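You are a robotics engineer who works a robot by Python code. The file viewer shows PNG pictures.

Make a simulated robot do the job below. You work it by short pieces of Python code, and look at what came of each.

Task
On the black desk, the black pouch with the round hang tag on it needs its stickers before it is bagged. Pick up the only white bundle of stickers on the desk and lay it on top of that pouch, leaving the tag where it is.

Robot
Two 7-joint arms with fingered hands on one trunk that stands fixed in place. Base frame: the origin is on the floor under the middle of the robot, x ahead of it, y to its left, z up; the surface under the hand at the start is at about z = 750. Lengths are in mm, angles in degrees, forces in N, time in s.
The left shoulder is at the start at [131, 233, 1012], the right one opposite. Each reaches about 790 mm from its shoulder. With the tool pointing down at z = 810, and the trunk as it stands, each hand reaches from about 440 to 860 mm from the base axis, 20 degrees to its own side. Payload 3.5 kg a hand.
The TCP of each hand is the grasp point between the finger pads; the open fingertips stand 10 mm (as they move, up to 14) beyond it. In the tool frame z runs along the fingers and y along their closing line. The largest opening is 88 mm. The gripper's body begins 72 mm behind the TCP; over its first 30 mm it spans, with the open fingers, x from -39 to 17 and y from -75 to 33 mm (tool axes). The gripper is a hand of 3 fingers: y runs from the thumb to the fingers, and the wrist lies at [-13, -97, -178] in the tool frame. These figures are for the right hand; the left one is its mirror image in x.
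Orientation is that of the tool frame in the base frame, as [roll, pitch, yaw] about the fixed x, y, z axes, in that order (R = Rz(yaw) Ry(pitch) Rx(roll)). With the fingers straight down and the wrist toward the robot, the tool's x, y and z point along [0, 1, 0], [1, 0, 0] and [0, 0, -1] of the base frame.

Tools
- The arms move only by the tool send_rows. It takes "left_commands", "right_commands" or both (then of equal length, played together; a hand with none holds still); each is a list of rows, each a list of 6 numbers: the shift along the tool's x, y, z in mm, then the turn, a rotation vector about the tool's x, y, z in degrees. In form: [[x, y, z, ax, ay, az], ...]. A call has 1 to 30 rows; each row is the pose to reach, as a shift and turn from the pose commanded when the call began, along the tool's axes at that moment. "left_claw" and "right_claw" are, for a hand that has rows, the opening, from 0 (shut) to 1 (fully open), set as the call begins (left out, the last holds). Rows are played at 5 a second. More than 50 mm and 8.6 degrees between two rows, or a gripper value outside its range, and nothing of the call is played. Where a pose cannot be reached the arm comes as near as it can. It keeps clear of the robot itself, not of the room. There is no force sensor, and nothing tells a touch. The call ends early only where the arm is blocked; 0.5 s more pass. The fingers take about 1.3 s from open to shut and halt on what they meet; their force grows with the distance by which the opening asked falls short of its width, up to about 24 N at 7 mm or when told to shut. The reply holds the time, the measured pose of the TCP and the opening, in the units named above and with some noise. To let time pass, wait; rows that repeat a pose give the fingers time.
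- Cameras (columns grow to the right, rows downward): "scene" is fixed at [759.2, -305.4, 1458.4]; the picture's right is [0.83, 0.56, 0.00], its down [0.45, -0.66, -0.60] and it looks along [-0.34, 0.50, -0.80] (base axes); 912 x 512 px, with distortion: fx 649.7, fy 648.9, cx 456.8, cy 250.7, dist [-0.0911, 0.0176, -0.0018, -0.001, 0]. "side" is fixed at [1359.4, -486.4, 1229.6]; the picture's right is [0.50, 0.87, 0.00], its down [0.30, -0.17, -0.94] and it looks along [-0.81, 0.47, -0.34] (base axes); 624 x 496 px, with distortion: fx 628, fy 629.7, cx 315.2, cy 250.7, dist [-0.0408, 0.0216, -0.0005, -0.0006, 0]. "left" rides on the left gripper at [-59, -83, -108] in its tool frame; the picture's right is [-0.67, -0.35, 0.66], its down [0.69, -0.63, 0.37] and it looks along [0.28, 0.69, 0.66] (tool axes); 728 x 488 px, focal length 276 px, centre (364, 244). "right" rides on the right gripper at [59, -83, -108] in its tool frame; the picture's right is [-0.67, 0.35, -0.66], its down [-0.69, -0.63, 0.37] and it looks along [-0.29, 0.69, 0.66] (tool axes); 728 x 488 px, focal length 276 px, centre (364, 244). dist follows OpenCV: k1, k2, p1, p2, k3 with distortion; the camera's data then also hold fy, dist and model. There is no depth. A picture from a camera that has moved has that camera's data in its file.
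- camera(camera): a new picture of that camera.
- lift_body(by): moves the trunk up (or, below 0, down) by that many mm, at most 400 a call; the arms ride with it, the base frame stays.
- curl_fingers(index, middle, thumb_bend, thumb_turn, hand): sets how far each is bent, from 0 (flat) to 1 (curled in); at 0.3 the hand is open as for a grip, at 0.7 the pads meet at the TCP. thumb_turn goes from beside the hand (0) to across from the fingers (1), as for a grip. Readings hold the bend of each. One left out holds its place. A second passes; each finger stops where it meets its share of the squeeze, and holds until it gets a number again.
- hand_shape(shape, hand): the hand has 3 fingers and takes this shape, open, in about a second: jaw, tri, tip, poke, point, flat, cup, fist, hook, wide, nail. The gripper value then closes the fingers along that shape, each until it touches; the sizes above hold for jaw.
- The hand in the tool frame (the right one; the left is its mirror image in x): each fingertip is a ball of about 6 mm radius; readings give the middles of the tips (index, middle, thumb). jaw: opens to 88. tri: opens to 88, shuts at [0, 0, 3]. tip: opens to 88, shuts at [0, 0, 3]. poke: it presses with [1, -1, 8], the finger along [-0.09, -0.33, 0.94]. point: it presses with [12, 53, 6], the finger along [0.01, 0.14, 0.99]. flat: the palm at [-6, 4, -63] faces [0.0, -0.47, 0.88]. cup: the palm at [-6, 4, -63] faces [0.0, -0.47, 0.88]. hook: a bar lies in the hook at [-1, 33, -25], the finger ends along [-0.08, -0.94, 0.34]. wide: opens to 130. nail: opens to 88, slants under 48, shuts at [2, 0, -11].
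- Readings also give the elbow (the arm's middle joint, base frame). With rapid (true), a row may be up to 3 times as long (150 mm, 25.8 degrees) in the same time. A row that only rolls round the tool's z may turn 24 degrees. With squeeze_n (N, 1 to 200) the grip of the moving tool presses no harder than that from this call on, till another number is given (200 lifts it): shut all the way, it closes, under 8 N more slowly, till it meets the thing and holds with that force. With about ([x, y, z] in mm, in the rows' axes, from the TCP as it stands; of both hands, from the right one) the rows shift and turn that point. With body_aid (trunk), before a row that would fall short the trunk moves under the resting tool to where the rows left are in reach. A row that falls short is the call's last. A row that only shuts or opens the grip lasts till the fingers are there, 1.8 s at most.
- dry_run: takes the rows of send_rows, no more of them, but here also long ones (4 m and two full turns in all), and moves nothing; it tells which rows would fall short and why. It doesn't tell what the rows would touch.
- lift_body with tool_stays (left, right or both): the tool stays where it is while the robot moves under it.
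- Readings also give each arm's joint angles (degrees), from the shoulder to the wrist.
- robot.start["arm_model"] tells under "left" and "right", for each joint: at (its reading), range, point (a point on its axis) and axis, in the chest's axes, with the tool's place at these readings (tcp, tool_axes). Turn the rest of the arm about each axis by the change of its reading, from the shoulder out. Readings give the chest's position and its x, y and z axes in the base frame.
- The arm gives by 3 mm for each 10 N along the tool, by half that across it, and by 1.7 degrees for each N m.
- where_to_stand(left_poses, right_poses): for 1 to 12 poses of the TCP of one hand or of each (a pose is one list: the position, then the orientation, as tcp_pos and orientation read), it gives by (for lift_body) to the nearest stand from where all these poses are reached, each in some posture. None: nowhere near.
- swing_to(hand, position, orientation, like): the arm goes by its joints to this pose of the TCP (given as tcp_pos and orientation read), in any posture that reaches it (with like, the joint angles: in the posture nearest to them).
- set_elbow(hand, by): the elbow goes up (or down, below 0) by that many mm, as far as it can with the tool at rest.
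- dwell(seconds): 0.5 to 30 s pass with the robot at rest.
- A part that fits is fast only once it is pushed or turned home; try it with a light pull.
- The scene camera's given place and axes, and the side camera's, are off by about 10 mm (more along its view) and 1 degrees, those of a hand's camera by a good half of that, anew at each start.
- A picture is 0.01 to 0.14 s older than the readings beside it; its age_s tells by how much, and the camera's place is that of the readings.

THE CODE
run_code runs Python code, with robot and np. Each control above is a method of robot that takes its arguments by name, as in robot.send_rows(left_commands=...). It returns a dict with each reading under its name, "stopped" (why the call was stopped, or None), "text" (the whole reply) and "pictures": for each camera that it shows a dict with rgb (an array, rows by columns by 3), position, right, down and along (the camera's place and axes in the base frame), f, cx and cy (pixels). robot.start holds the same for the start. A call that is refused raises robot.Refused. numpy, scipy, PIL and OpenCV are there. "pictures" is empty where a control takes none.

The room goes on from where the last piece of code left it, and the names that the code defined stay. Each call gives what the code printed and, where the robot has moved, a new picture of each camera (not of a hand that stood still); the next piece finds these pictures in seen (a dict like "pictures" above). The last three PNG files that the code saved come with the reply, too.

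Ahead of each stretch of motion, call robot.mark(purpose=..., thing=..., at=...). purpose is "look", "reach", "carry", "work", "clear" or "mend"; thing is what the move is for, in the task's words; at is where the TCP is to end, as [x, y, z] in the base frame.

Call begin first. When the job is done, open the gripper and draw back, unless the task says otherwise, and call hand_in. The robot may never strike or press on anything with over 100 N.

Request:
begin()

```text
The code runs in /workdir/runs/start0.
t: 0.0
left_tcp_pos: [523.2, 203.5, 999.4]
left_orientation: [-179.9, 0.0, 90.0]
left_width: 87.7
left_shape: jaw
left_bend: [0.3, 0.3, 0.3, 0.97]
left_fingertips: [[-5.3, 48.8, 2.1], [9.3, 50.4, 2.7], [0.4, -50.0, 0.7]]
left_joint angles: [100.6, 79.0, -45.0, 122.0, 118.6, -116.3, 104.3]
left_elbow: [319.0, 461.7, 1079.3]
right_tcp_pos: [504.2, -173.4, 1031.2]
right_orientation: [-179.9, -0.1, 90.1]
right_width: 87.6
right_shape: jaw
right_bend: [0.3, 0.3, 0.3, 0.97]
right_fingertips: [[4.8, 48.4, 1.8], [-9.6, 50.2, 4.0], [-0.2, -49.8, 0.4]]
right_joint angles: [117.0, 78.3, -57.4, 122.0, 124.5, -115.5, 109.3]
right_elbow: [317.2, -445.9, 1122.5]
trunk travel left (down, up): [-100.0, 355.0]
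chest position: [72.7, 0.9, 1009.0]
chest axes: [[0.9448, 0.0, -0.3278], [0.0, 1.0, -0.0001], [0.3278, 0.0001, 0.9448]]
at 0 s; pictures: scene, right, left, side
```

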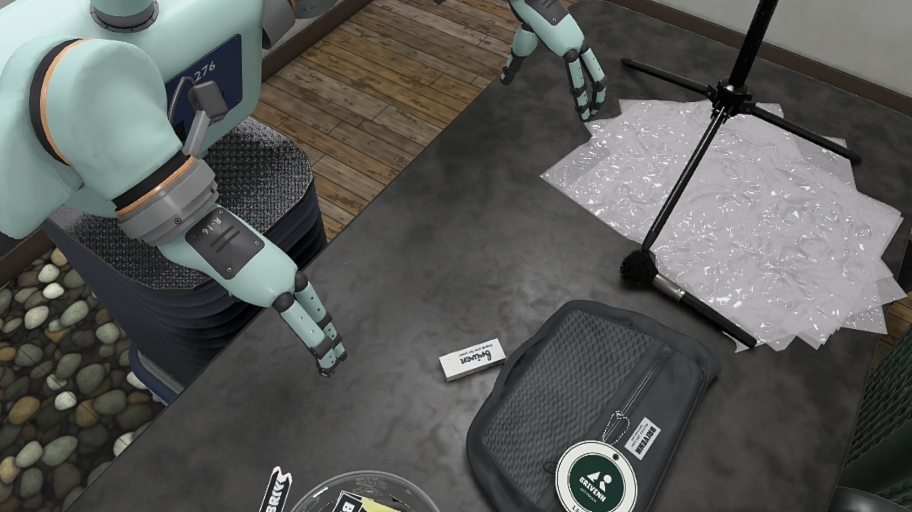

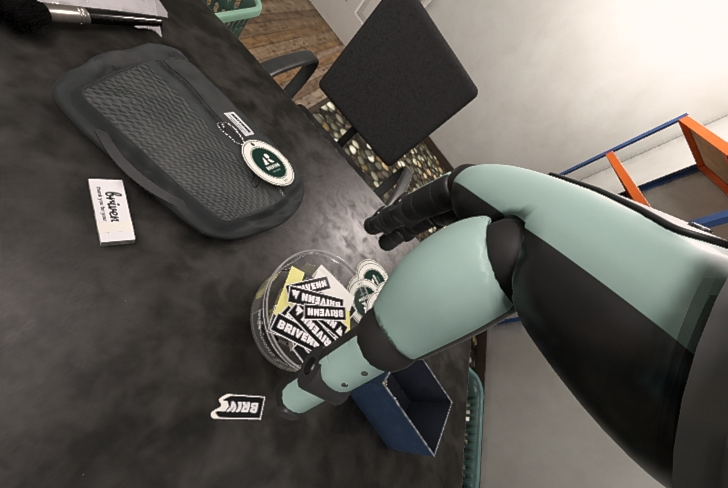

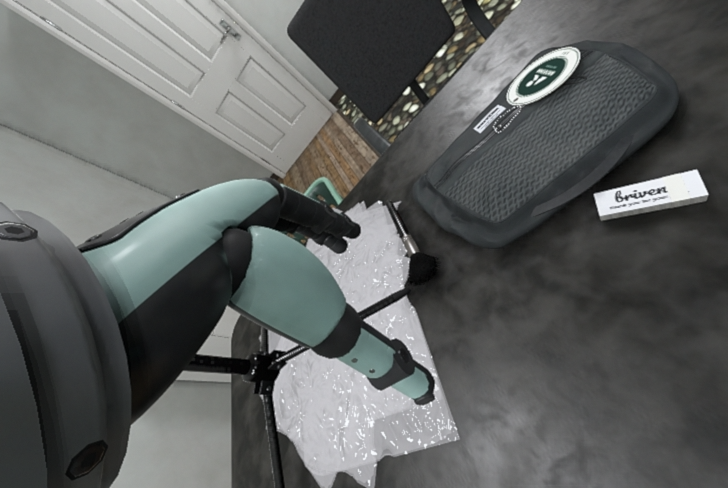

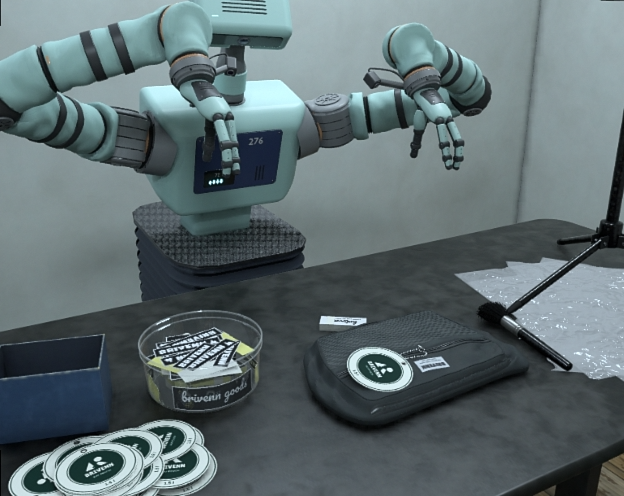

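```python
import numpy as np, cv2
from PIL import Image
S=robot.start
print(S.keys())
for k,p in S['pictures'].items():
    print(k,{a:b for a,b in p.items() if a!='rgb'}, p['rgb'].shape)
print(S['arm_model'])
def crop(pic,box,sc,name):
    im=Image.fromarray(pic['rgb']).crop(box)
    im=im.resize((im.width*sc,im.height*sc),Image.BICUBIC); im.save(name)
P0=S['pictures']
crop(P0['scene'],(420,320,530,400),10,'a.png')
crop(P0['right'],(60,160,170,260),9,'b.png')
crop(P0['left'],(580,150,720,240),8,'c.png')
```

```text
dict_keys(['stopped', 'text', 't', 'left_tcp_pos', 'left_orientation', 'left_width', 'left_shape', 'left_bend', 'left_fingertips', 'left_joint angles', 'left_elbow', 'right_tcp_pos', 'right_orientation', 'right_width', 'right_shape', 'right_bend', 'right_fingertips', 'right_joint angles', 'right_elbow', 'trunk travel left (down, up)', 'chest position', 'chest axes', 'pictures', 'arm_model'])
scene {'position': array([ 759.2, -305.4, 1458.4]), 'right': array([0.8253, 0.5646, 0.    ]), 'down': array([ 0.4513, -0.6597, -0.6009]), 'along': array([-0.3393,  0.4959, -0.7994]), 'f': 649.7, 'cx': 456.8, 'cy': 250.7, 'fy': 648.9, 'dist': array([-0.0911,  0.0176, -0.0018, -0.001 ,  0.    ]), 'model': 'radial', 'age_s': 0.066} (512, 912, 3)
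right {'position': array([ 419.8, -115.1, 1137.5]), 'right': array([ 0.3506, -0.6682,  0.6561]), 'down': array([-0.6289, -0.6871, -0.3638]), 'along': array([ 0.6939, -0.2851, -0.6612]), 'f': 275.7, 'cx': 364.0, 'cy': 244.0, 'age_s': 0.035} (488, 728, 3)
left {'position': array([ 438.7,  145.1, 1109.2]), 'right': array([-0.3478, -0.6708, -0.655 ]), 'down': array([-0.6312,  0.6842, -0.3655]), 'along': array([ 0.6933,  0.2863, -0.6614]), 'f': 275.7, 'cx': 364.0, 'cy': 244.0, 'age_s': 0.038} (488, 728, 3)
side {'position': array([1359.4, -486.4, 1229.6]), 'right': array([0.4973, 0.8676, 0.    ]), 'down': array([ 0.2988, -0.1712, -0.9388]), 'along': array([-0.8145,  0.4669, -0.3444]), 'f': 628.0, 'cx': 315.2, 'cy': 250.7, 'fy': 629.7, 'dist': array([-0.0408,  0.0216, -0.0005, -0.0006,  0.    ]), 'model': 'radial', 'age_s': 0.064} (496, 624, 3)
{'left': {'at': [100.58, 79.01, -45.02, 122.01, 118.63, -116.32, 104.3], 'range': [[-66.0, 170.0], [-23.0, 147.0], [-147.0, 147.0], [2.0, 144.0], [-164.0, 164.0], [-164.0, 164.0], [-172.0, 172.0]], 'point': [[35.2, 172.9, 0.1], [54.7, 233.3, 22.7], [96.5, 307.1, 54.0], [207.9, 463.1, 146.3], [241.4, 391.6, 200.9], [272.9, 215.5, 276.8], [318.6, 215.5, 246.3]], 'axis': [[0.0013, -0.9553, -0.2956], [-0.1879, -0.2906, 0.9382], [-0.4626, -0.8165, -0.3455], [0.7453, -0.1471, -0.6503], [-0.162, 0.9062, -0.3906], [-0.8818, 0.213, -0.4208], [-0.832, -0.0005, 0.5547]], 'slides': [False, False, False, False, False, False, False], 'tcp': [423.1, 202.9, 141.0], 'tool_axes': [[-0.0008, 1.0, -0.0004], [0.9438, 0.0009, 0.3306], [0.3306, -0.0001, -0.9438]]}, 'right': {'at': [116.97, 78.27, -57.37, 122.01, 124.46, -115.48, 109.31], 'range': [[-66.0, 170.0], [-23.0, 147.0], [-147.0, 147.0], [2.0, 144.0], [-164.0, 164.0], [-164.0, 164.0], [-172.0, 172.0]],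 'point': [[35.3, -173.1, 0.1], [52.9, -231.9, 27.8], [91.6, -301.6, 70.3], [193.9, -446.1, 188.4], [221.6, -369.1, 238.5], [244.9, -185.8, 298.9], [290.7, -185.8, 268.4]], 'axis': [[-0.0013, -0.9554, 0.2954], [0.4574, -0.2633, -0.8494], [0.4289, -0.7715, 0.47], [-0.8053, -0.0907, 0.5859], [0.1199, 0.9429, 0.3107], [0.8691, 0.2873, 0.4027], [0.8323, 0.0, -0.5543]], 'slides': [False, False, False, False, False, False, False], 'tcp': [395.2, -173.1, 163.1], 'tool_axes': [[-0.0006, 1.0, -0.0009], [0.9436, 0.0009, 0.3311], [0.3311, -0.0006, -0.9436]]}}
at 0 s; pictures: a.png, b.png, c.png
```

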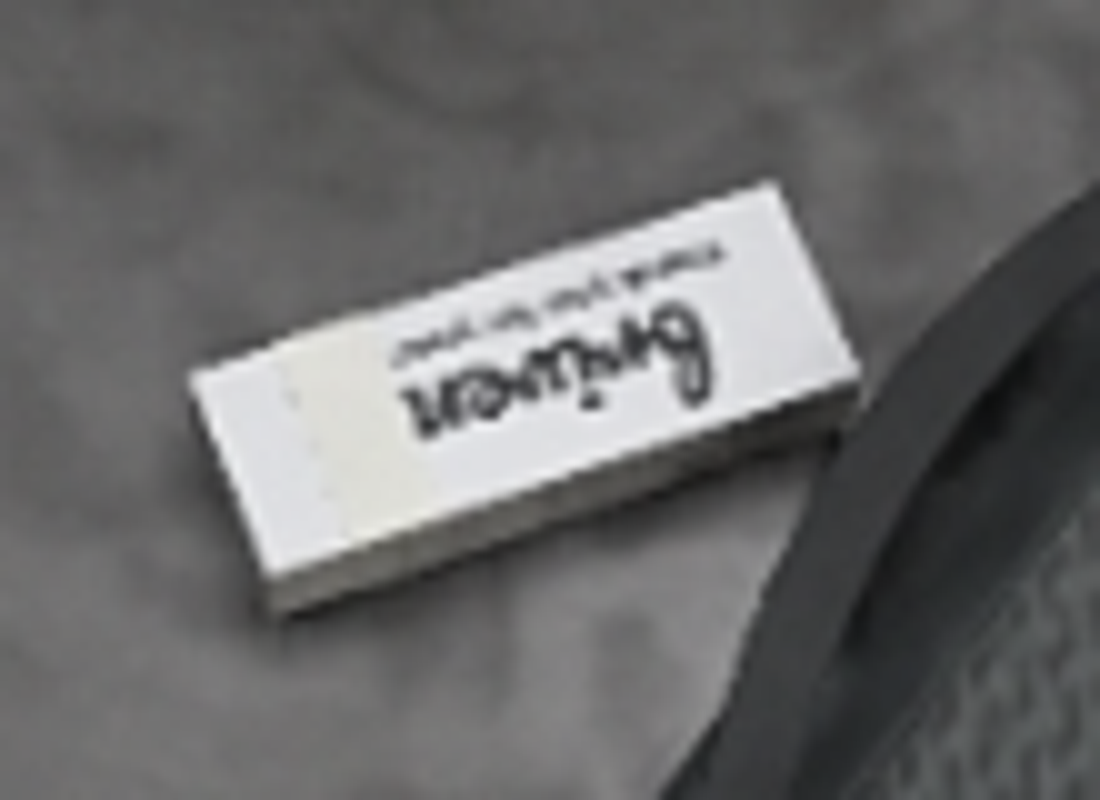

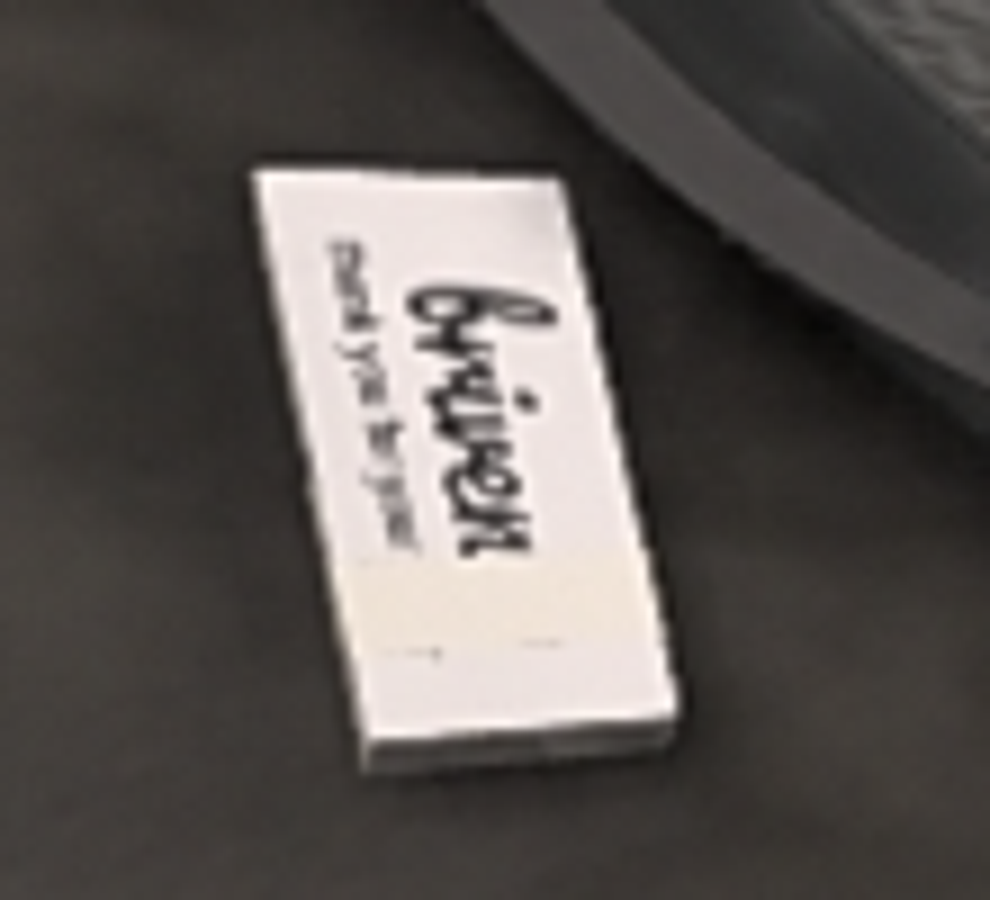

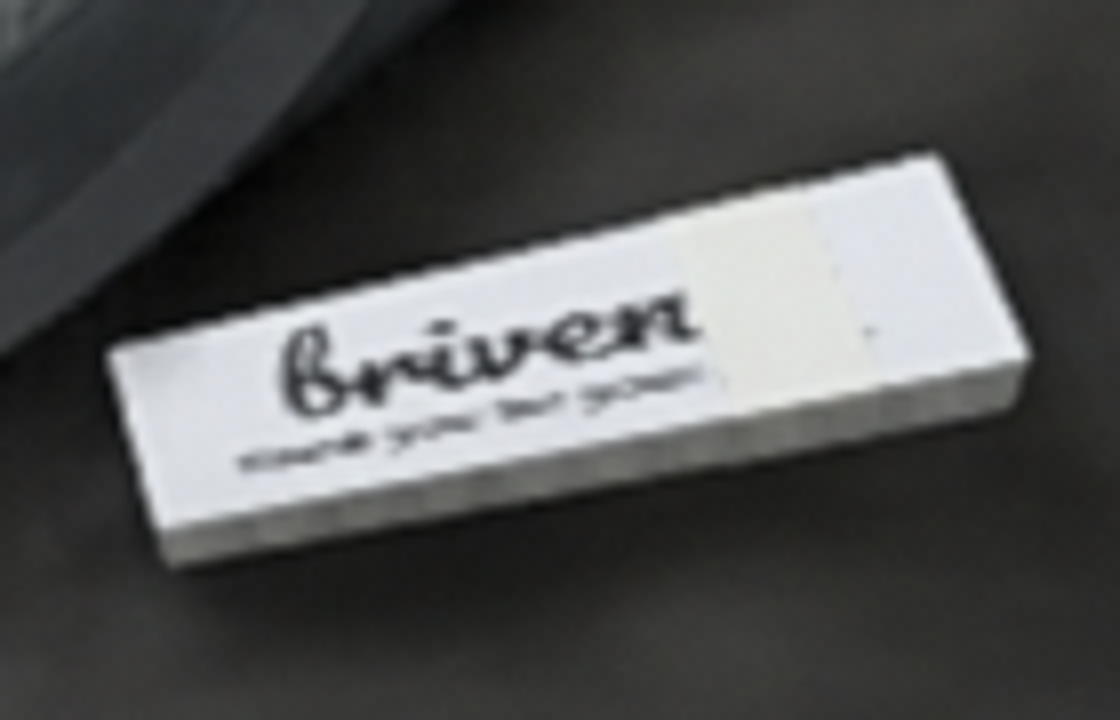

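```python
def ray(p,u,v):
    f=p['f']; fy=p.get('fy',f)
    if 'dist' in p:
        K=np.array([[f,0,p['cx']],[0,fy,p['cy']],[0,0,1]])
        x,y=cv2.undistortPoints(np.array([[[u,v]]],float),K,np.array(p['dist'])).ravel()
    else:
        x,y=(u-p['cx'])/f,(v-p['cy'])/fy
    d=np.array(p['along'])+x*np.array(p['right'])+y*np.array(p['down'])
    return np.array(p['position'],float),d/np.linalg.norm(d)
def onz(p,u,v,z):
    o,d=ray(p,u,v); return o+d*(z-o[2])/d[2]
def tri(obs):
    A=np.zeros((3,3));b=np.zeros(3);rs=[]
    for p,u,v in obs:
        o,d=ray(p,u,v);M=np.eye(3)-np.outer(d,d);A+=M;b+=M@o;rs.append((o,M))
    X=np.linalg.solve(A,b)
    return X,[round(float(np.linalg.norm(M@(X-o))),1) for o,M in rs]
def proj(p,X):
    X=np.atleast_2d(X)-p['position']
    x=X@p['right']/(X@p['along']); y=X@p['down']/(X@p['along'])
    if 'dist' in p:
        k1,k2,p1,p2,k3=p['dist']; r2=x*x+y*y; s=1+k1*r2+k2*r2**2
        x,y=x*s+2*p1*x*y+p2*(r2+2*x*x), y*s+p1*(r2+2*y*y)+2*p2*x*y
    return np.c_[p['cx']+p['f']*x,p['cy']+p.get('fy',p['f'])*y]
# corners: A= text start bottom (thank), B= text start top (b), C = band end top, D= band end bottom
sc={'A':(772,180),'B':(862,375),'C':(268,580),'D':(188,378)}
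rt={'A':(252,170),'B':(560,178),'C':(679,714),'D':(364,738)}
lf={'A':(160,530),'B':(106,350),'C':(936,152),'D':(1034,356)}
for k in 'ABCD':
    s=(P0['scene'],420+sc[k][0]/10-.5,320+sc[k][1]/10-.5)
    r=(P0['right'],60+rt[k][0]/9-.5,160+rt[k][1]/9-.5)
    l=(P0['left'],580+lf[k][0]/8-.5,150+lf[k][1]/8-.5)
    X,e=tri([s,r,l]); X2,e2=tri([r,l])
    print(k,X.round(1),e,X2.round(1),e2,[onz(*q,760).round(1) for q in (s,r,l)])
crop(P0['scene'],(440,270,760,512),4,'a.png')
crop(P0['side'],(280,290,560,440),5,'b.png')
crop(P0['right'],(40,30,320,260),4,'c.png')
```

```text
A [573.5  45.7 763.2] [5.5, 7.2, 4.8] [565.6  45.4 777.6] [2.0, 2.0] [array([578.3,  45.5, 760. ]), array([570.5,  52.9, 760. ]), array([574.7,  39.8, 760. ])]
B [597.1  29.5 763.1] [5.2, 7.1, 4.7] [588.5  29.9 777.7] [1.9, 1.9] [array([601.6,  29. , 760. ]), array([594.5,  36.7, 760. ]), array([598.6,  23.5, 760. ])]
C [553.5 -32.1 762.1] [5.3, 6.8, 4.7] [546.8 -29.7 775.9] [2.0, 2.0] [array([558.2, -33.4, 760. ]), array([550.2, -26.1, 760. ]), array([554.1, -38.4, 760. ])]
D [530.1 -15.6 762.6] [5.6, 7.2, 4.6] [524.1 -13.7 776.6] [2.2, 2.2] [array([535., -17., 760.]), array([526.6,  -9.1, 760. ]), array([530.8, -22. , 760. ])]
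at 0 s; pictures: a.png, b.png, c.png
```

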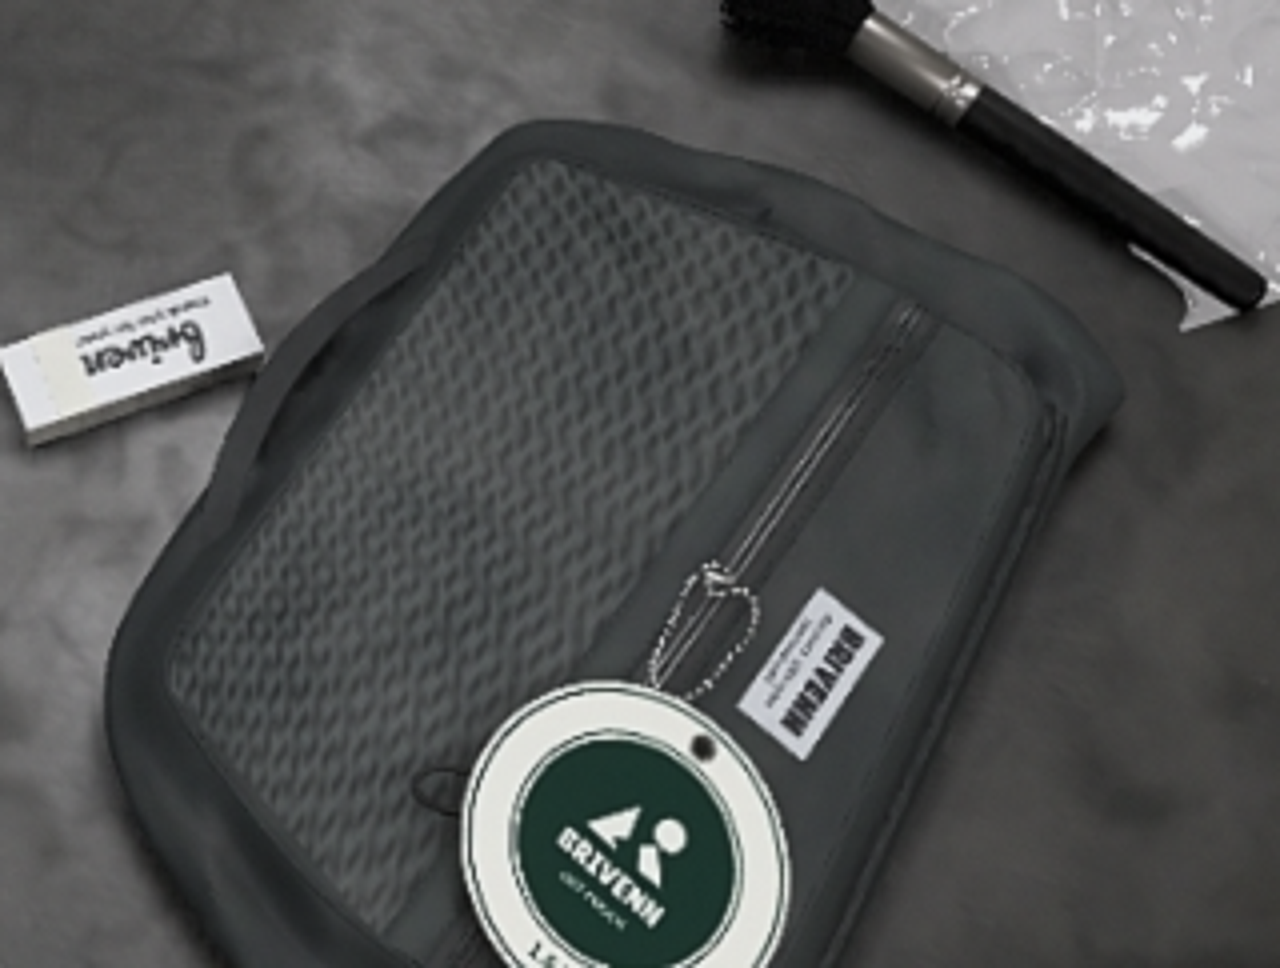

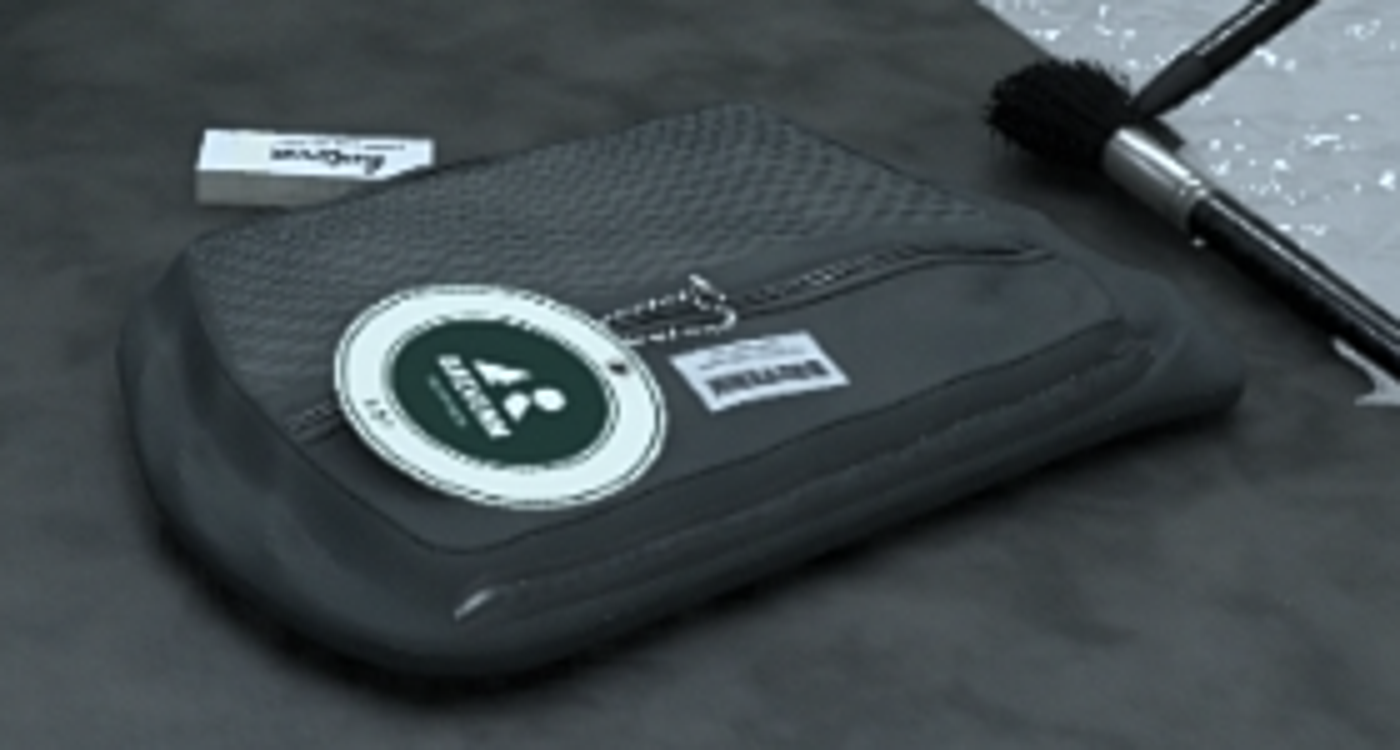

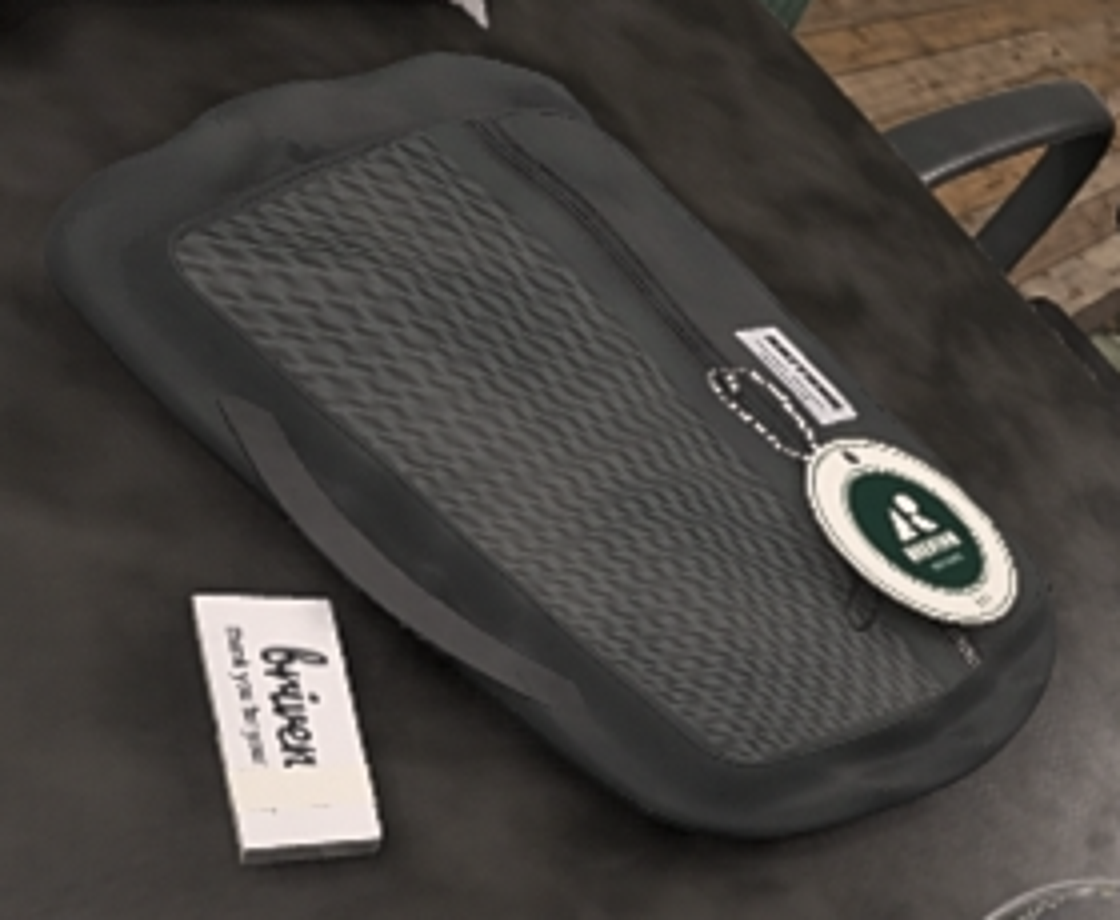

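```python
from scipy.spatial.transform import Rotation as Rot
def Rof(o): return Rot.from_euler('xyz',o,degrees=True).as_matrix()
tips={}
for h in ('left','right'):
    R=Rof(S[h+'_orientation']); tips[h]=np.array(S[h+'_tcp_pos'])+np.array(S[h+'_fingertips'])@R.T
    print(h,tips[h].round(1))
    for c in ('scene','side',h): print(c,proj(P0[c],tips[h]).round(1).tolist())
def cropm(pic,box,sc,pts=None):
    im=np.array(Image.fromarray(pic['rgb']).crop(box).resize(((box[2]-box[0])*sc,(box[3]-box[1])*sc),Image.BICUBIC))
    if pts is not None:
        for u,v in proj(pic,pts):
            cv2.circle(im,(int((u+.5-box[0])*sc),int((v+.5-box[1])*sc)),4,(255,0,0),-1)
    return im
allt=np.vstack([tips['left'],tips['right']])
a=cropm(P0['scene'],(490,40,620,130),8,allt); b=cropm(P0['scene'],(280,310,410,400),8,allt)
Image.fromarray(np.vstack([a,b])).save('a.png')
a=cropm(P0['side'],(170,120,290,200),8,allt); b=cropm(P0['side'],(380,110,500,190),8,allt)
Image.fromarray(np.vstack([a,b])).save('b.png')
crop(P0['left'],(400,30,690,260),4,'c.png')
```

```text
left [[572.  198.2 997.2]
 [573.6 212.8 996.6]
 [473.2 203.9 998.8]]
scene [[579.6, 118.7], [587.2, 112.1], [503.2, 80.7]]
side [[437.0, 169.6], [444.4, 169.2], [403.5, 157.7]]
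left [[350.9, 233.6], [336.7, 247.4], [414.6, 386.5]]
right [[ 552.6 -168.5 1029.3]
 [ 554.4 -182.9 1027.1]
 [ 454.4 -173.7 1030.9]]
scene [[331.5, 350.3], [321.2, 367.2], [233.6, 291.4]]
side [[225.2, 173.4], [216.1, 176.4], [197.4, 159.9]]
right [[381.4, 232.5], [393.8, 247.1], [317.7, 386.0]]
at 0 s; pictures: a.png, b.png, c.png
```

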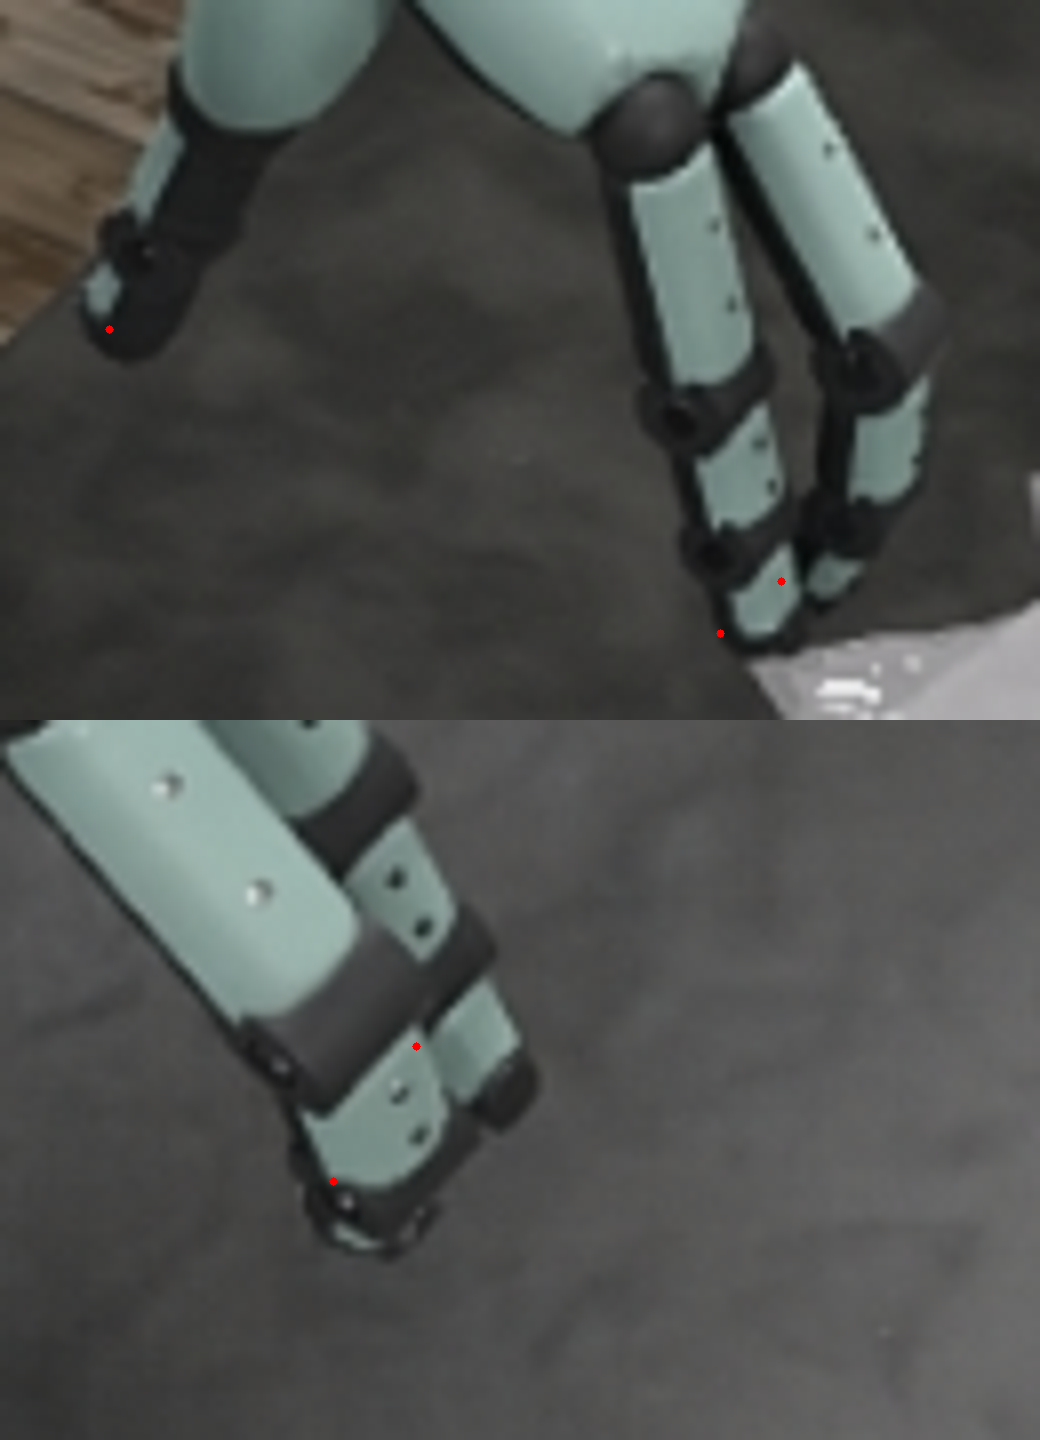

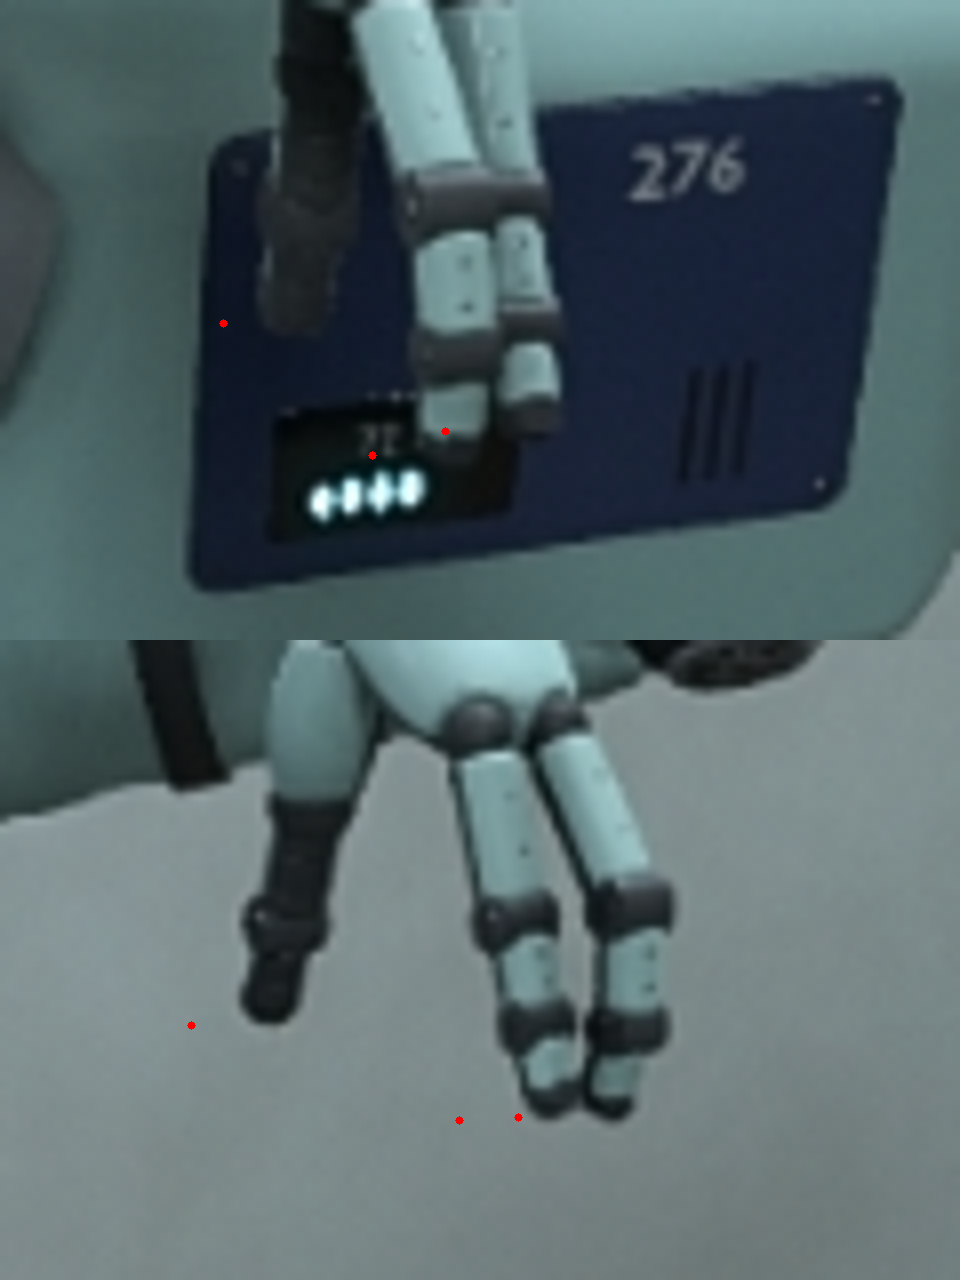

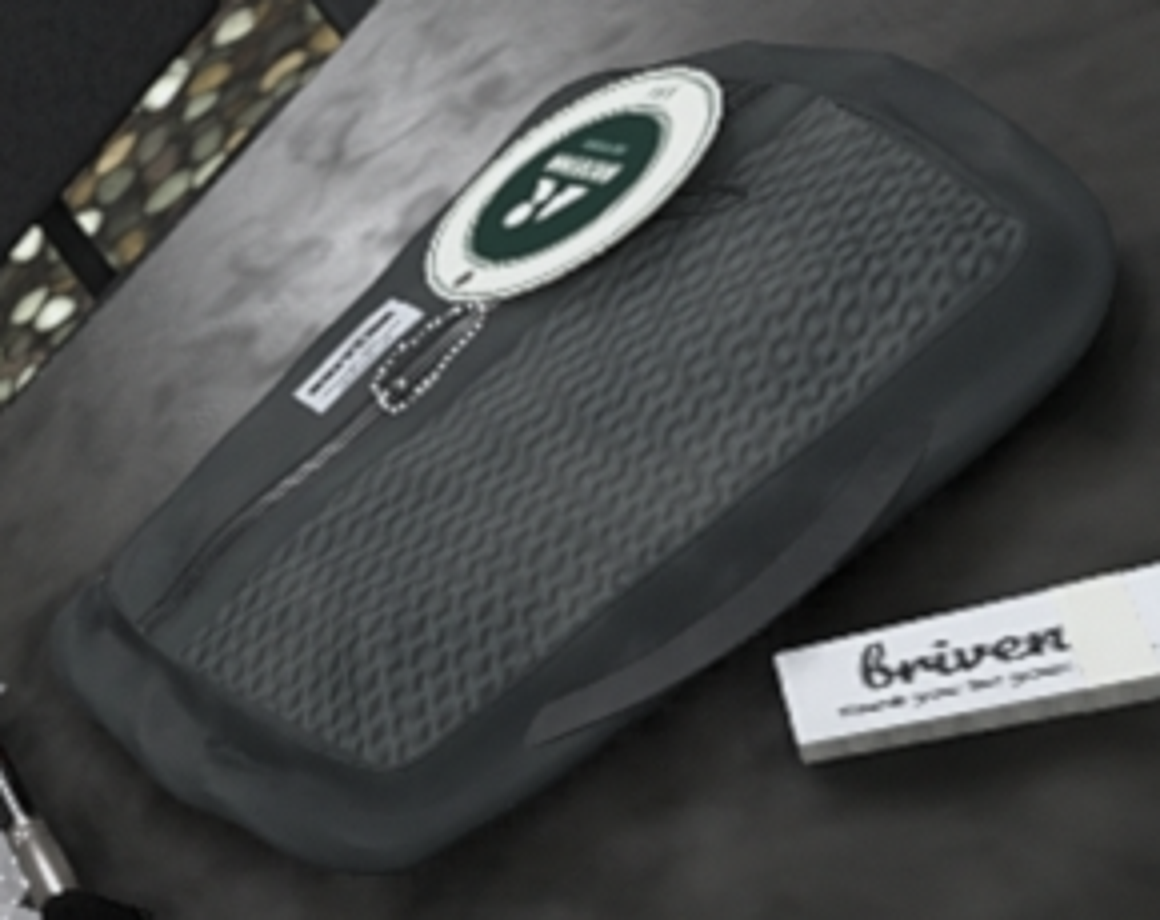

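```python
a=cropm(P0['right'],(350,200,430,270),10,tips['right']); b=cropm(P0['right'],(265,355,345,425),10,tips['right'])
Image.fromarray(np.hstack([a,b])).save('a.png')
a=cropm(P0['left'],(300,200,380,270),10,tips['left']); b=cropm(P0['left'],(380,345,460,415),10,tips['left'])
Image.fromarray(np.hstack([a,b])).save('b.png')
```

```text
at 0 s; pictures: a.png, b.png
```

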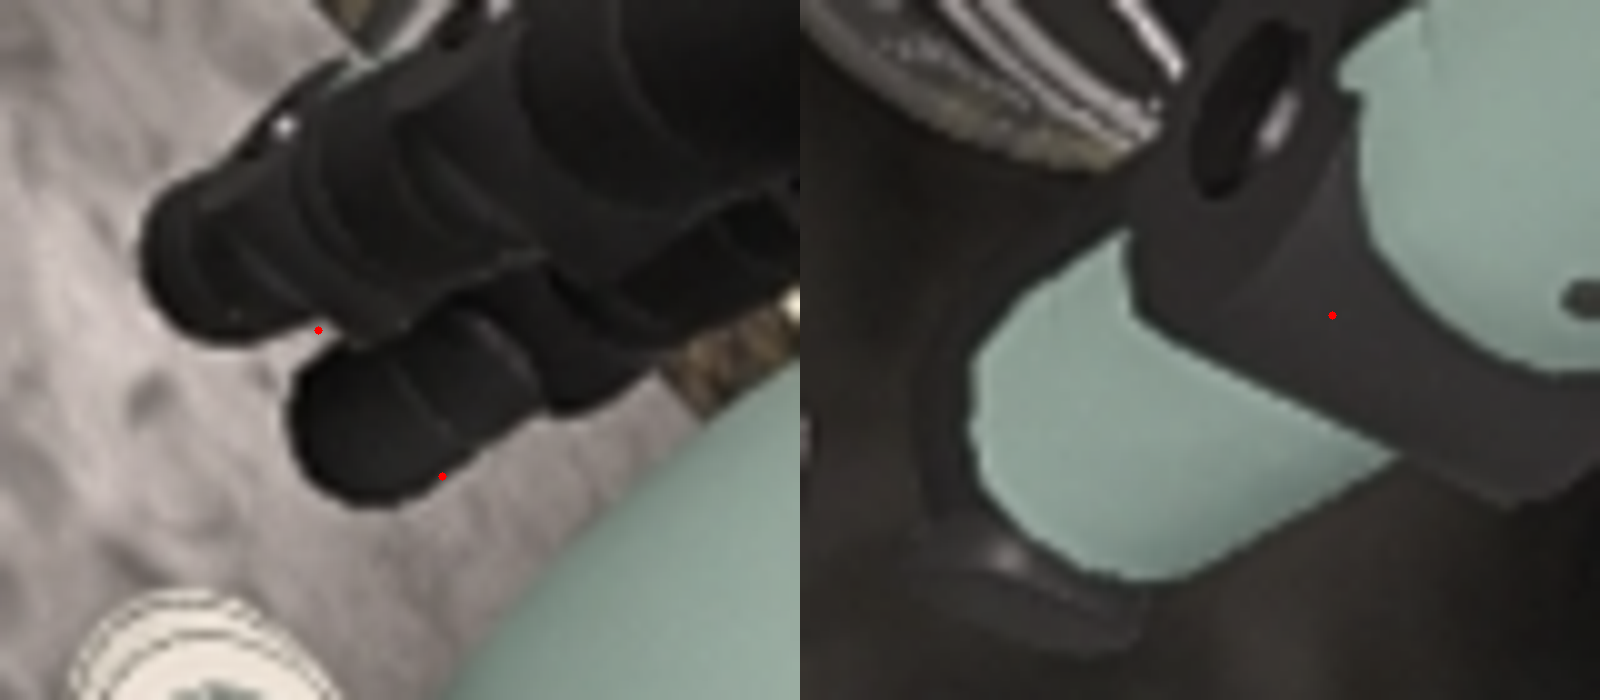

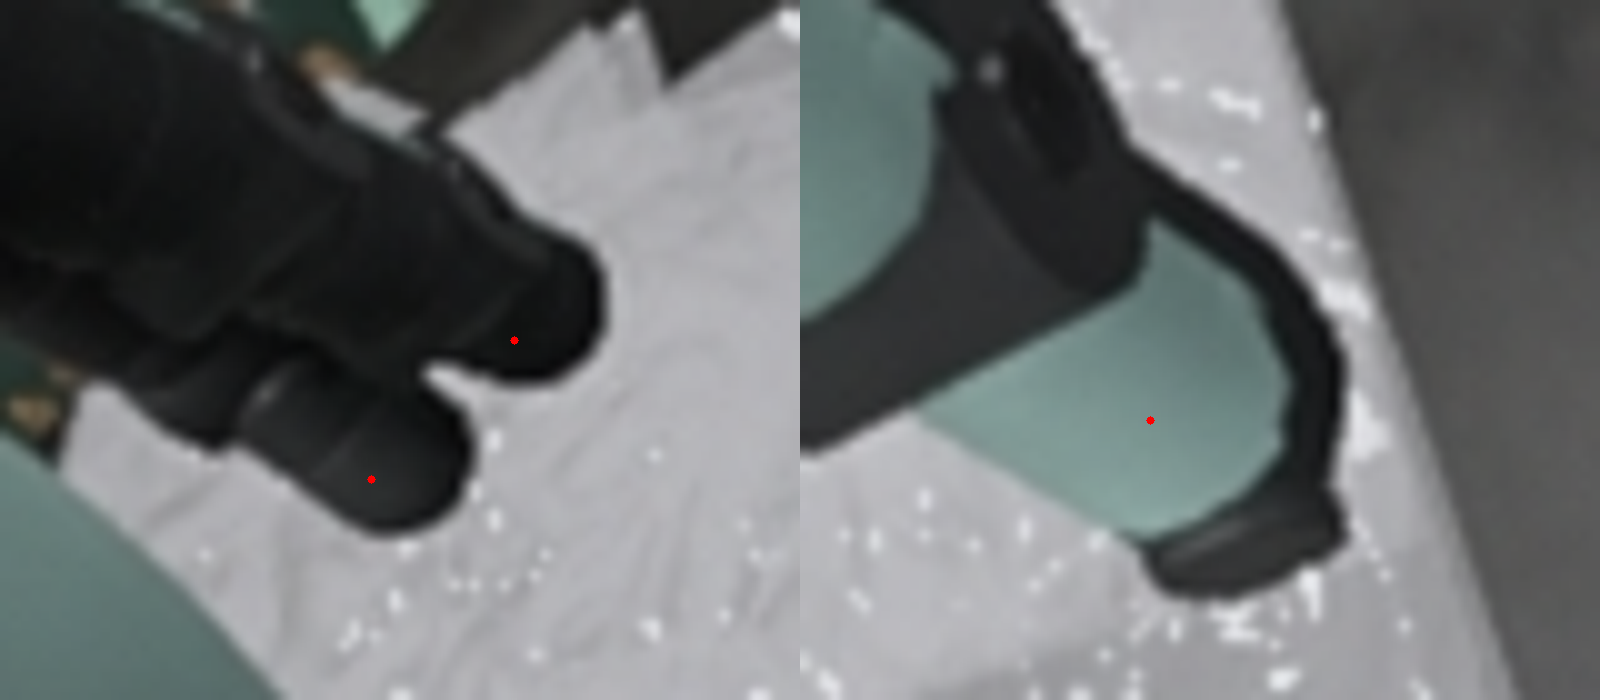

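```python
from scipy.optimize import least_squares
def cp(box0,sc,xy): return (box0[0]+xy[0]/sc-.5, box0[1]+xy[1]/sc-.5)
OBS=[]  # (picname, cam, point, uv, sigma)
PICS={c+'0':(c,P0[c]) for c in P0}
def add(pic,box0,s,d,sig=0.5):
    for k,xy in d.items(): OBS.append((pic,k,cp(box0,s,xy),sig))
add('scene0',(420,320),10,sc); add('right0',(60,160),9,rt); add('left0',(580,150),8,lf)
add('side0',(280,290),5,{'A':(434,140),'C':(196,169),'D':(205,129),'Cb':(197,202)})
add('scene0',(420,320),10,{'Cb':(276,618)},0.7); add('right0',(60,160),9,{'Cb':(673,746),'Db':(364,773)},0.7); add('left0',(580,150),8,{'Ab':(172,570),'Db':(1016,410)},0.7)
# label corners L1 (near zip,+y) L2 (far,+y) L3 (far,-y) L4 (near,-y); tag hole H; tag logo dot O
add('scene0',(440,270),4,{'L1':(821,587),'L2':(885,637),'L3':(803,761),'L4':(738,707),'H':(704,747),'O':(671,835)})
add('side0',(280,290),5,{'L1':(806,333),'L2':(851,383),'L3':(713,411),'L4':(671,356),'H':(618,368),'O':(549,401)})
add('right0',(40,30),4,{'L1':(735,333),'L2':(774,326),'L3':(858,416),'L4':(824,424),'H':(851,456),'O':(903,502)})
add('left0',(400,30),4,{'L1':(321,414),'L2':(294,396),'L3':(393,298),'L4':(423,314),'H':(464,278),'O':(519,214)})
# mesh panel corners
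add('scene0',(440,270),4,{'M1':(545,158),'M2':(168,680),'M3':(855,268),'M4':(385,930)},2)
add('side0',(280,290),5,{'M1':(745,105),'M2':(190,250),'M3':(985,212),'M4':(275,412)},2)
add('right0',(40,30),4,{'M1':(172,250),'M2':(745,765),'M3':(425,137),'M4':(940,688)},2)
add('left0',(400,30),4,{'M1':(390,770),'M2':(1025,232),'M3':(180,660),'M4':(825,97)},2)
FIX={}
for h in ('left','right'):
    for i,n in enumerate('imt'): FIX[h[0]+n+'0']=tips[h][i]
add('right0',(350,200),10,{'ri0':(228,262),'rm0':(375,425)},1.2); add('right0',(265,355),10,{'rt0':(270,490)},4)
add('left0',(300,200),10,{'li0':(520,305),'lm0':(390,455)},1.2); add('left0',(380,345),10,{'lt0':(400,450)},4)
add('scene0',(490,40),8,{'lt0':(128,322),'li0':(762,620),'lm0':(822,572)},1.2)
add('scene0',(280,310),8,{'rm0':(375,480)},2)
add('side0',(170,120),8,{'rt0':(295,303),'ri0':(528,408),'rm0':(450,432)},0.8)
add('side0',(380,110),8,{'lt0':(270,357),'li0':(548,452),'lm0':(608,455)},0.8)
CAMS=['scene','side','left','right']
def corr(p,x):
    B=np.array([p['right'],p['down'],p['along']]).T
    q=dict(p); q['position']=np.array(p['position'])+B@x[:3]
    B2=B@Rot.from_rotvec(np.radians(x[3:])).as_matrix()
    q['right'],q['down'],q['along']=B2.T
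    return q
def solve(extra=None,verbose=True):
    names=sorted({o[1] for o in OBS if o[1] not in FIX})
    X0=[]
    for n in names:
        ob=[(PICS[o[0]][1],*o[2]) for o in OBS if o[1]==n]
        X0.append(tri(ob)[0] if len(ob)>1 else onz(*ob[0],755))
    x0=np.r_[np.zeros(24),np.ravel(X0)]
    def unpack(x):
        C={c:x[6*i:6*i+6] for i,c in enumerate(CAMS)}
        Pt=dict(FIX); Pt.update({n:x[24+3*i:27+3*i] for i,n in enumerate(names)})
        return C,Pt
    def res(x):
        C,Pt=unpack(x); Q={k:corr(p,C[c]) for k,(c,p) in PICS.items()}
        r=[]
        for pic,n,uv,s in OBS: r+=list((proj(Q[pic],Pt[n])[0]-uv)/s)
        for c in CAMS:
            s=np.array([6,6,10,.7,.7,.7]) if c in('scene','side') else np.array([4,4,5,.5,.5,.5])
            r+=list(C[c]/s)
        for k in 'ACD': r+=list((Pt[k][:2]-Pt[k+'b'][:2])/0.3)
        zs=[Pt[k][2] for k in 'ABCD']; r+=list((zs-np.mean(zs))/0.3)
        if extra: r+=list(extra(Pt))
        return np.array(r)
    s=least_squares(res,x0,loss='soft_l1',f_scale=2)
    C,Pt=unpack(s.x)
    cov=np.linalg.inv(s.jac.T@s.jac); sd=np.sqrt(np.diag(cov))
    if verbose:
        for c in CAMS: print(c,C[c].round(2))
        for i,n in enumerate(names): print(n,Pt[n].round(1),sd[24+3*i:27+3*i].round(1))
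        r=res(s.x)
        print('big',[(o[0],o[1],r[2*i:2*i+2].round(1).tolist()) for i,o in enumerate(OBS) if np.abs(r[2*i:2*i+2]).max()>1.8])
    return C,Pt
C,Pt=solve()
print(np.linalg.norm(Pt['A']-Pt['B']),np.linalg.norm(Pt['C']-Pt['D']),np.linalg.norm(Pt['A']-Pt['D']),np.linalg.norm(Pt['B']-Pt['C']))
```

```text
scene [-3.03 -1.93  4.69 -0.17 -0.1   0.21]
side [-6.64  0.37  7.93 -0.19 -0.52  0.08]
left [-0.71  1.16  0.25 -0.14 -0.08 -0.31]
right [ 7.43  2.28 12.22 -0.33 -0.47  0.1 ]
A [574.6  41.6 761.9] [1.2 0.9 1.1]
Ab [574.6  41.6 748.9] [1.3 0.9 2.3]
B [598.1  25.5 762. ] [1.3 0.9 1.1]
C [554.5 -36.3 762. ] [1.3 0.9 1.1]
Cb [554.5 -36.2 750.4] [1.3 0.9 1.3]
D [531.1 -19.8 762.1] [1.3 0.9 1.1]
Db [531.1 -19.7 750.2] [1.3 0.9 1.7]
H [761.4 -23.  789.9] [1.4 1.  1.4]
L1 [768.   36.6 786.3] [1.4 1.  1.4]
L2 [789.3  34.8 782.5] [1.4 1.1 1.5]
L3 [785.2 -10.  785.1] [1.4 1.  1.4]
L4 [764.   -7.7 789.5] [1.4 1.  1.4]
M1 [638.5 116.8 782.7] [1.8 1.7 2.5]
M2 [634.  -84.  783.3] [1.8 1.4 2.2]
M3 [733.9 134.3 782.3] [2.  1.9 2.6]
M4 [ 715.5 -108.7  781.4] [2.1 1.6 2.5]
O [764.8 -48.3 789.3] [1.4 1.  1.4]
big [('right0', 'rt0', [0.7, -2.1])]
28.501195843837024 28.570549571963962 75.24702120467694 75.5889035732822
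at 0 s; pictures: none, as the robot has not moved
```

```python
Q={k:corr(p,C[c]) for k,(c,p) in PICS.items()}
def ortho(p,z,x0,x1,y0,y1,res=0.5,gray=False):
    xs=np.arange(x1,x0,-res); ys=np.arange(y1,y0,-res)
    Y,X=np.meshgrid(ys,xs)
    Z=np.broadcast_to(z,X.shape)
    uv=proj(p,np.c_[X.ravel(),Y.ravel(),Z.ravel()]).astype(np.float32).reshape(*X.shape,2)
    im=p['rgb'] if not gray else p['rgb'].astype(np.float32).mean(2)
    return cv2.remap(im,uv[...,0],uv[...,1],cv2.INTER_CUBIC)
from scipy.ndimage import gaussian_filter as gf
def hp(a): 
    a=gf(a,1.5)-gf(a,7); return a
def sweep(keys,x,y,zs,w=14):
    out=[]
    for z in zs:
        ims=[hp(ortho(Q[k],z,x-w-6,x+w+6,y-w-6,y+w+6,gray=True))[12:-12,12:-12] for k in keys]
        ims=[(i-i.mean())/i.std() for i in ims]
        out.append(np.mean([ (ims[i]*ims[j]).mean() for i in range(len(ims)) for j in range(i)]))
    i=int(np.argmax(out)); return round(float(zs[i]),1),round(float(out[i]),2)
for x in (655,675,695,715):
    print(x,[(y,*sweep(['scene0','right0','left0'],x,y,np.arange(775,800,.5))) for y in (-30,0,25,50,75,100)])
ims=[ortho(Q[k],770,500,830,-160,190,0.7) for k in ('scene0','right0','left0')]
im=np.hstack(ims); im=(255*(im/255.)**0.6).astype(np.uint8)
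for j in range(3):
    for x in range(500,831,50):
        cv2.line(im,(j*ims[0].shape[1],int((830-x)/.7)),(j*ims[0].shape[1]+15,int((830-x)/.7)),(255,0,0)); cv2.putText(im,str(x),(j*ims[0].shape[1]+15,int((830-x)/.7)),0,.4,(255,0,0))
    cv2.line(im,(j*ims[0].shape[1],int((830-610)/.7)),((j+1)*ims[0].shape[1],int((830-610)/.7)),(0,255,0))
Image.fromarray(im).save('a.png')
ctr=np.mean([Pt[k] for k in 'ABCD'],0); dl=(Pt['A']-Pt['D']+Pt['B']-Pt['C']); yaw=np.degrees(np.arctan2(dl[1],dl[0])); print(ctr,yaw)
def rows_for(p0,R0,poses):
    return [list(R0.T@(np.array(p)-p0))+list(np.degrees(Rot.from_matrix(R0.T@R).as_rotvec())) for p,R in poses]
pL=np.array(S['left_tcp_pos']);RL=Rof(S['left_orientation'])
Rg=Rof([180,0,yaw]); Rp=Rof([180,0,85])
r=robot.dry_run(left_commands=rows_for(pL,RL,[((565,3,830),Rg),((565,3,763),Rg),((565,3,830),Rg),((690,45,830),Rp),((690,45,800),Rp),((640,100,920),Rp)]))
print(r['text'])
```

```text
655 [(-30, 787.5, 0.38), (0, 786.0, 0.68), (25, 785.0, 0.79), (50, 786.5, 0.61), (75, 787.5, 0.66), (100, 786.5, 0.57)]
675 [(-30, 790.5, 0.8), (0, 788.0, 0.67), (25, 786.5, 0.9), (50, 788.5, 0.89), (75, 790.0, 0.79), (100, 792.5, 0.5)]
695 [(-30, 789.0, 0.72), (0, 789.0, 0.86), (25, 788.0, 0.83), (50, 788.0, 0.93), (75, 789.5, 0.79), (100, 787.5, 0.48)]
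715 [(-30, 797.5, 0.67), (0, 788.0, 0.86), (25, 789.0, 0.86), (50, 789.0, 0.85), (75, 788.5, 0.87), (100, 787.5, 0.75)]
[564.598689     2.76614635 761.98774116] 54.72813341913014
every row is in reach
left fingertips at the last pose, as now bent (base frame): [[687.0, 90.0, 920.0], [689.0, 104.0, 919.0], [589.0, 104.0, 921.0]]
at 0 s; pictures: scene, side, a.png
```

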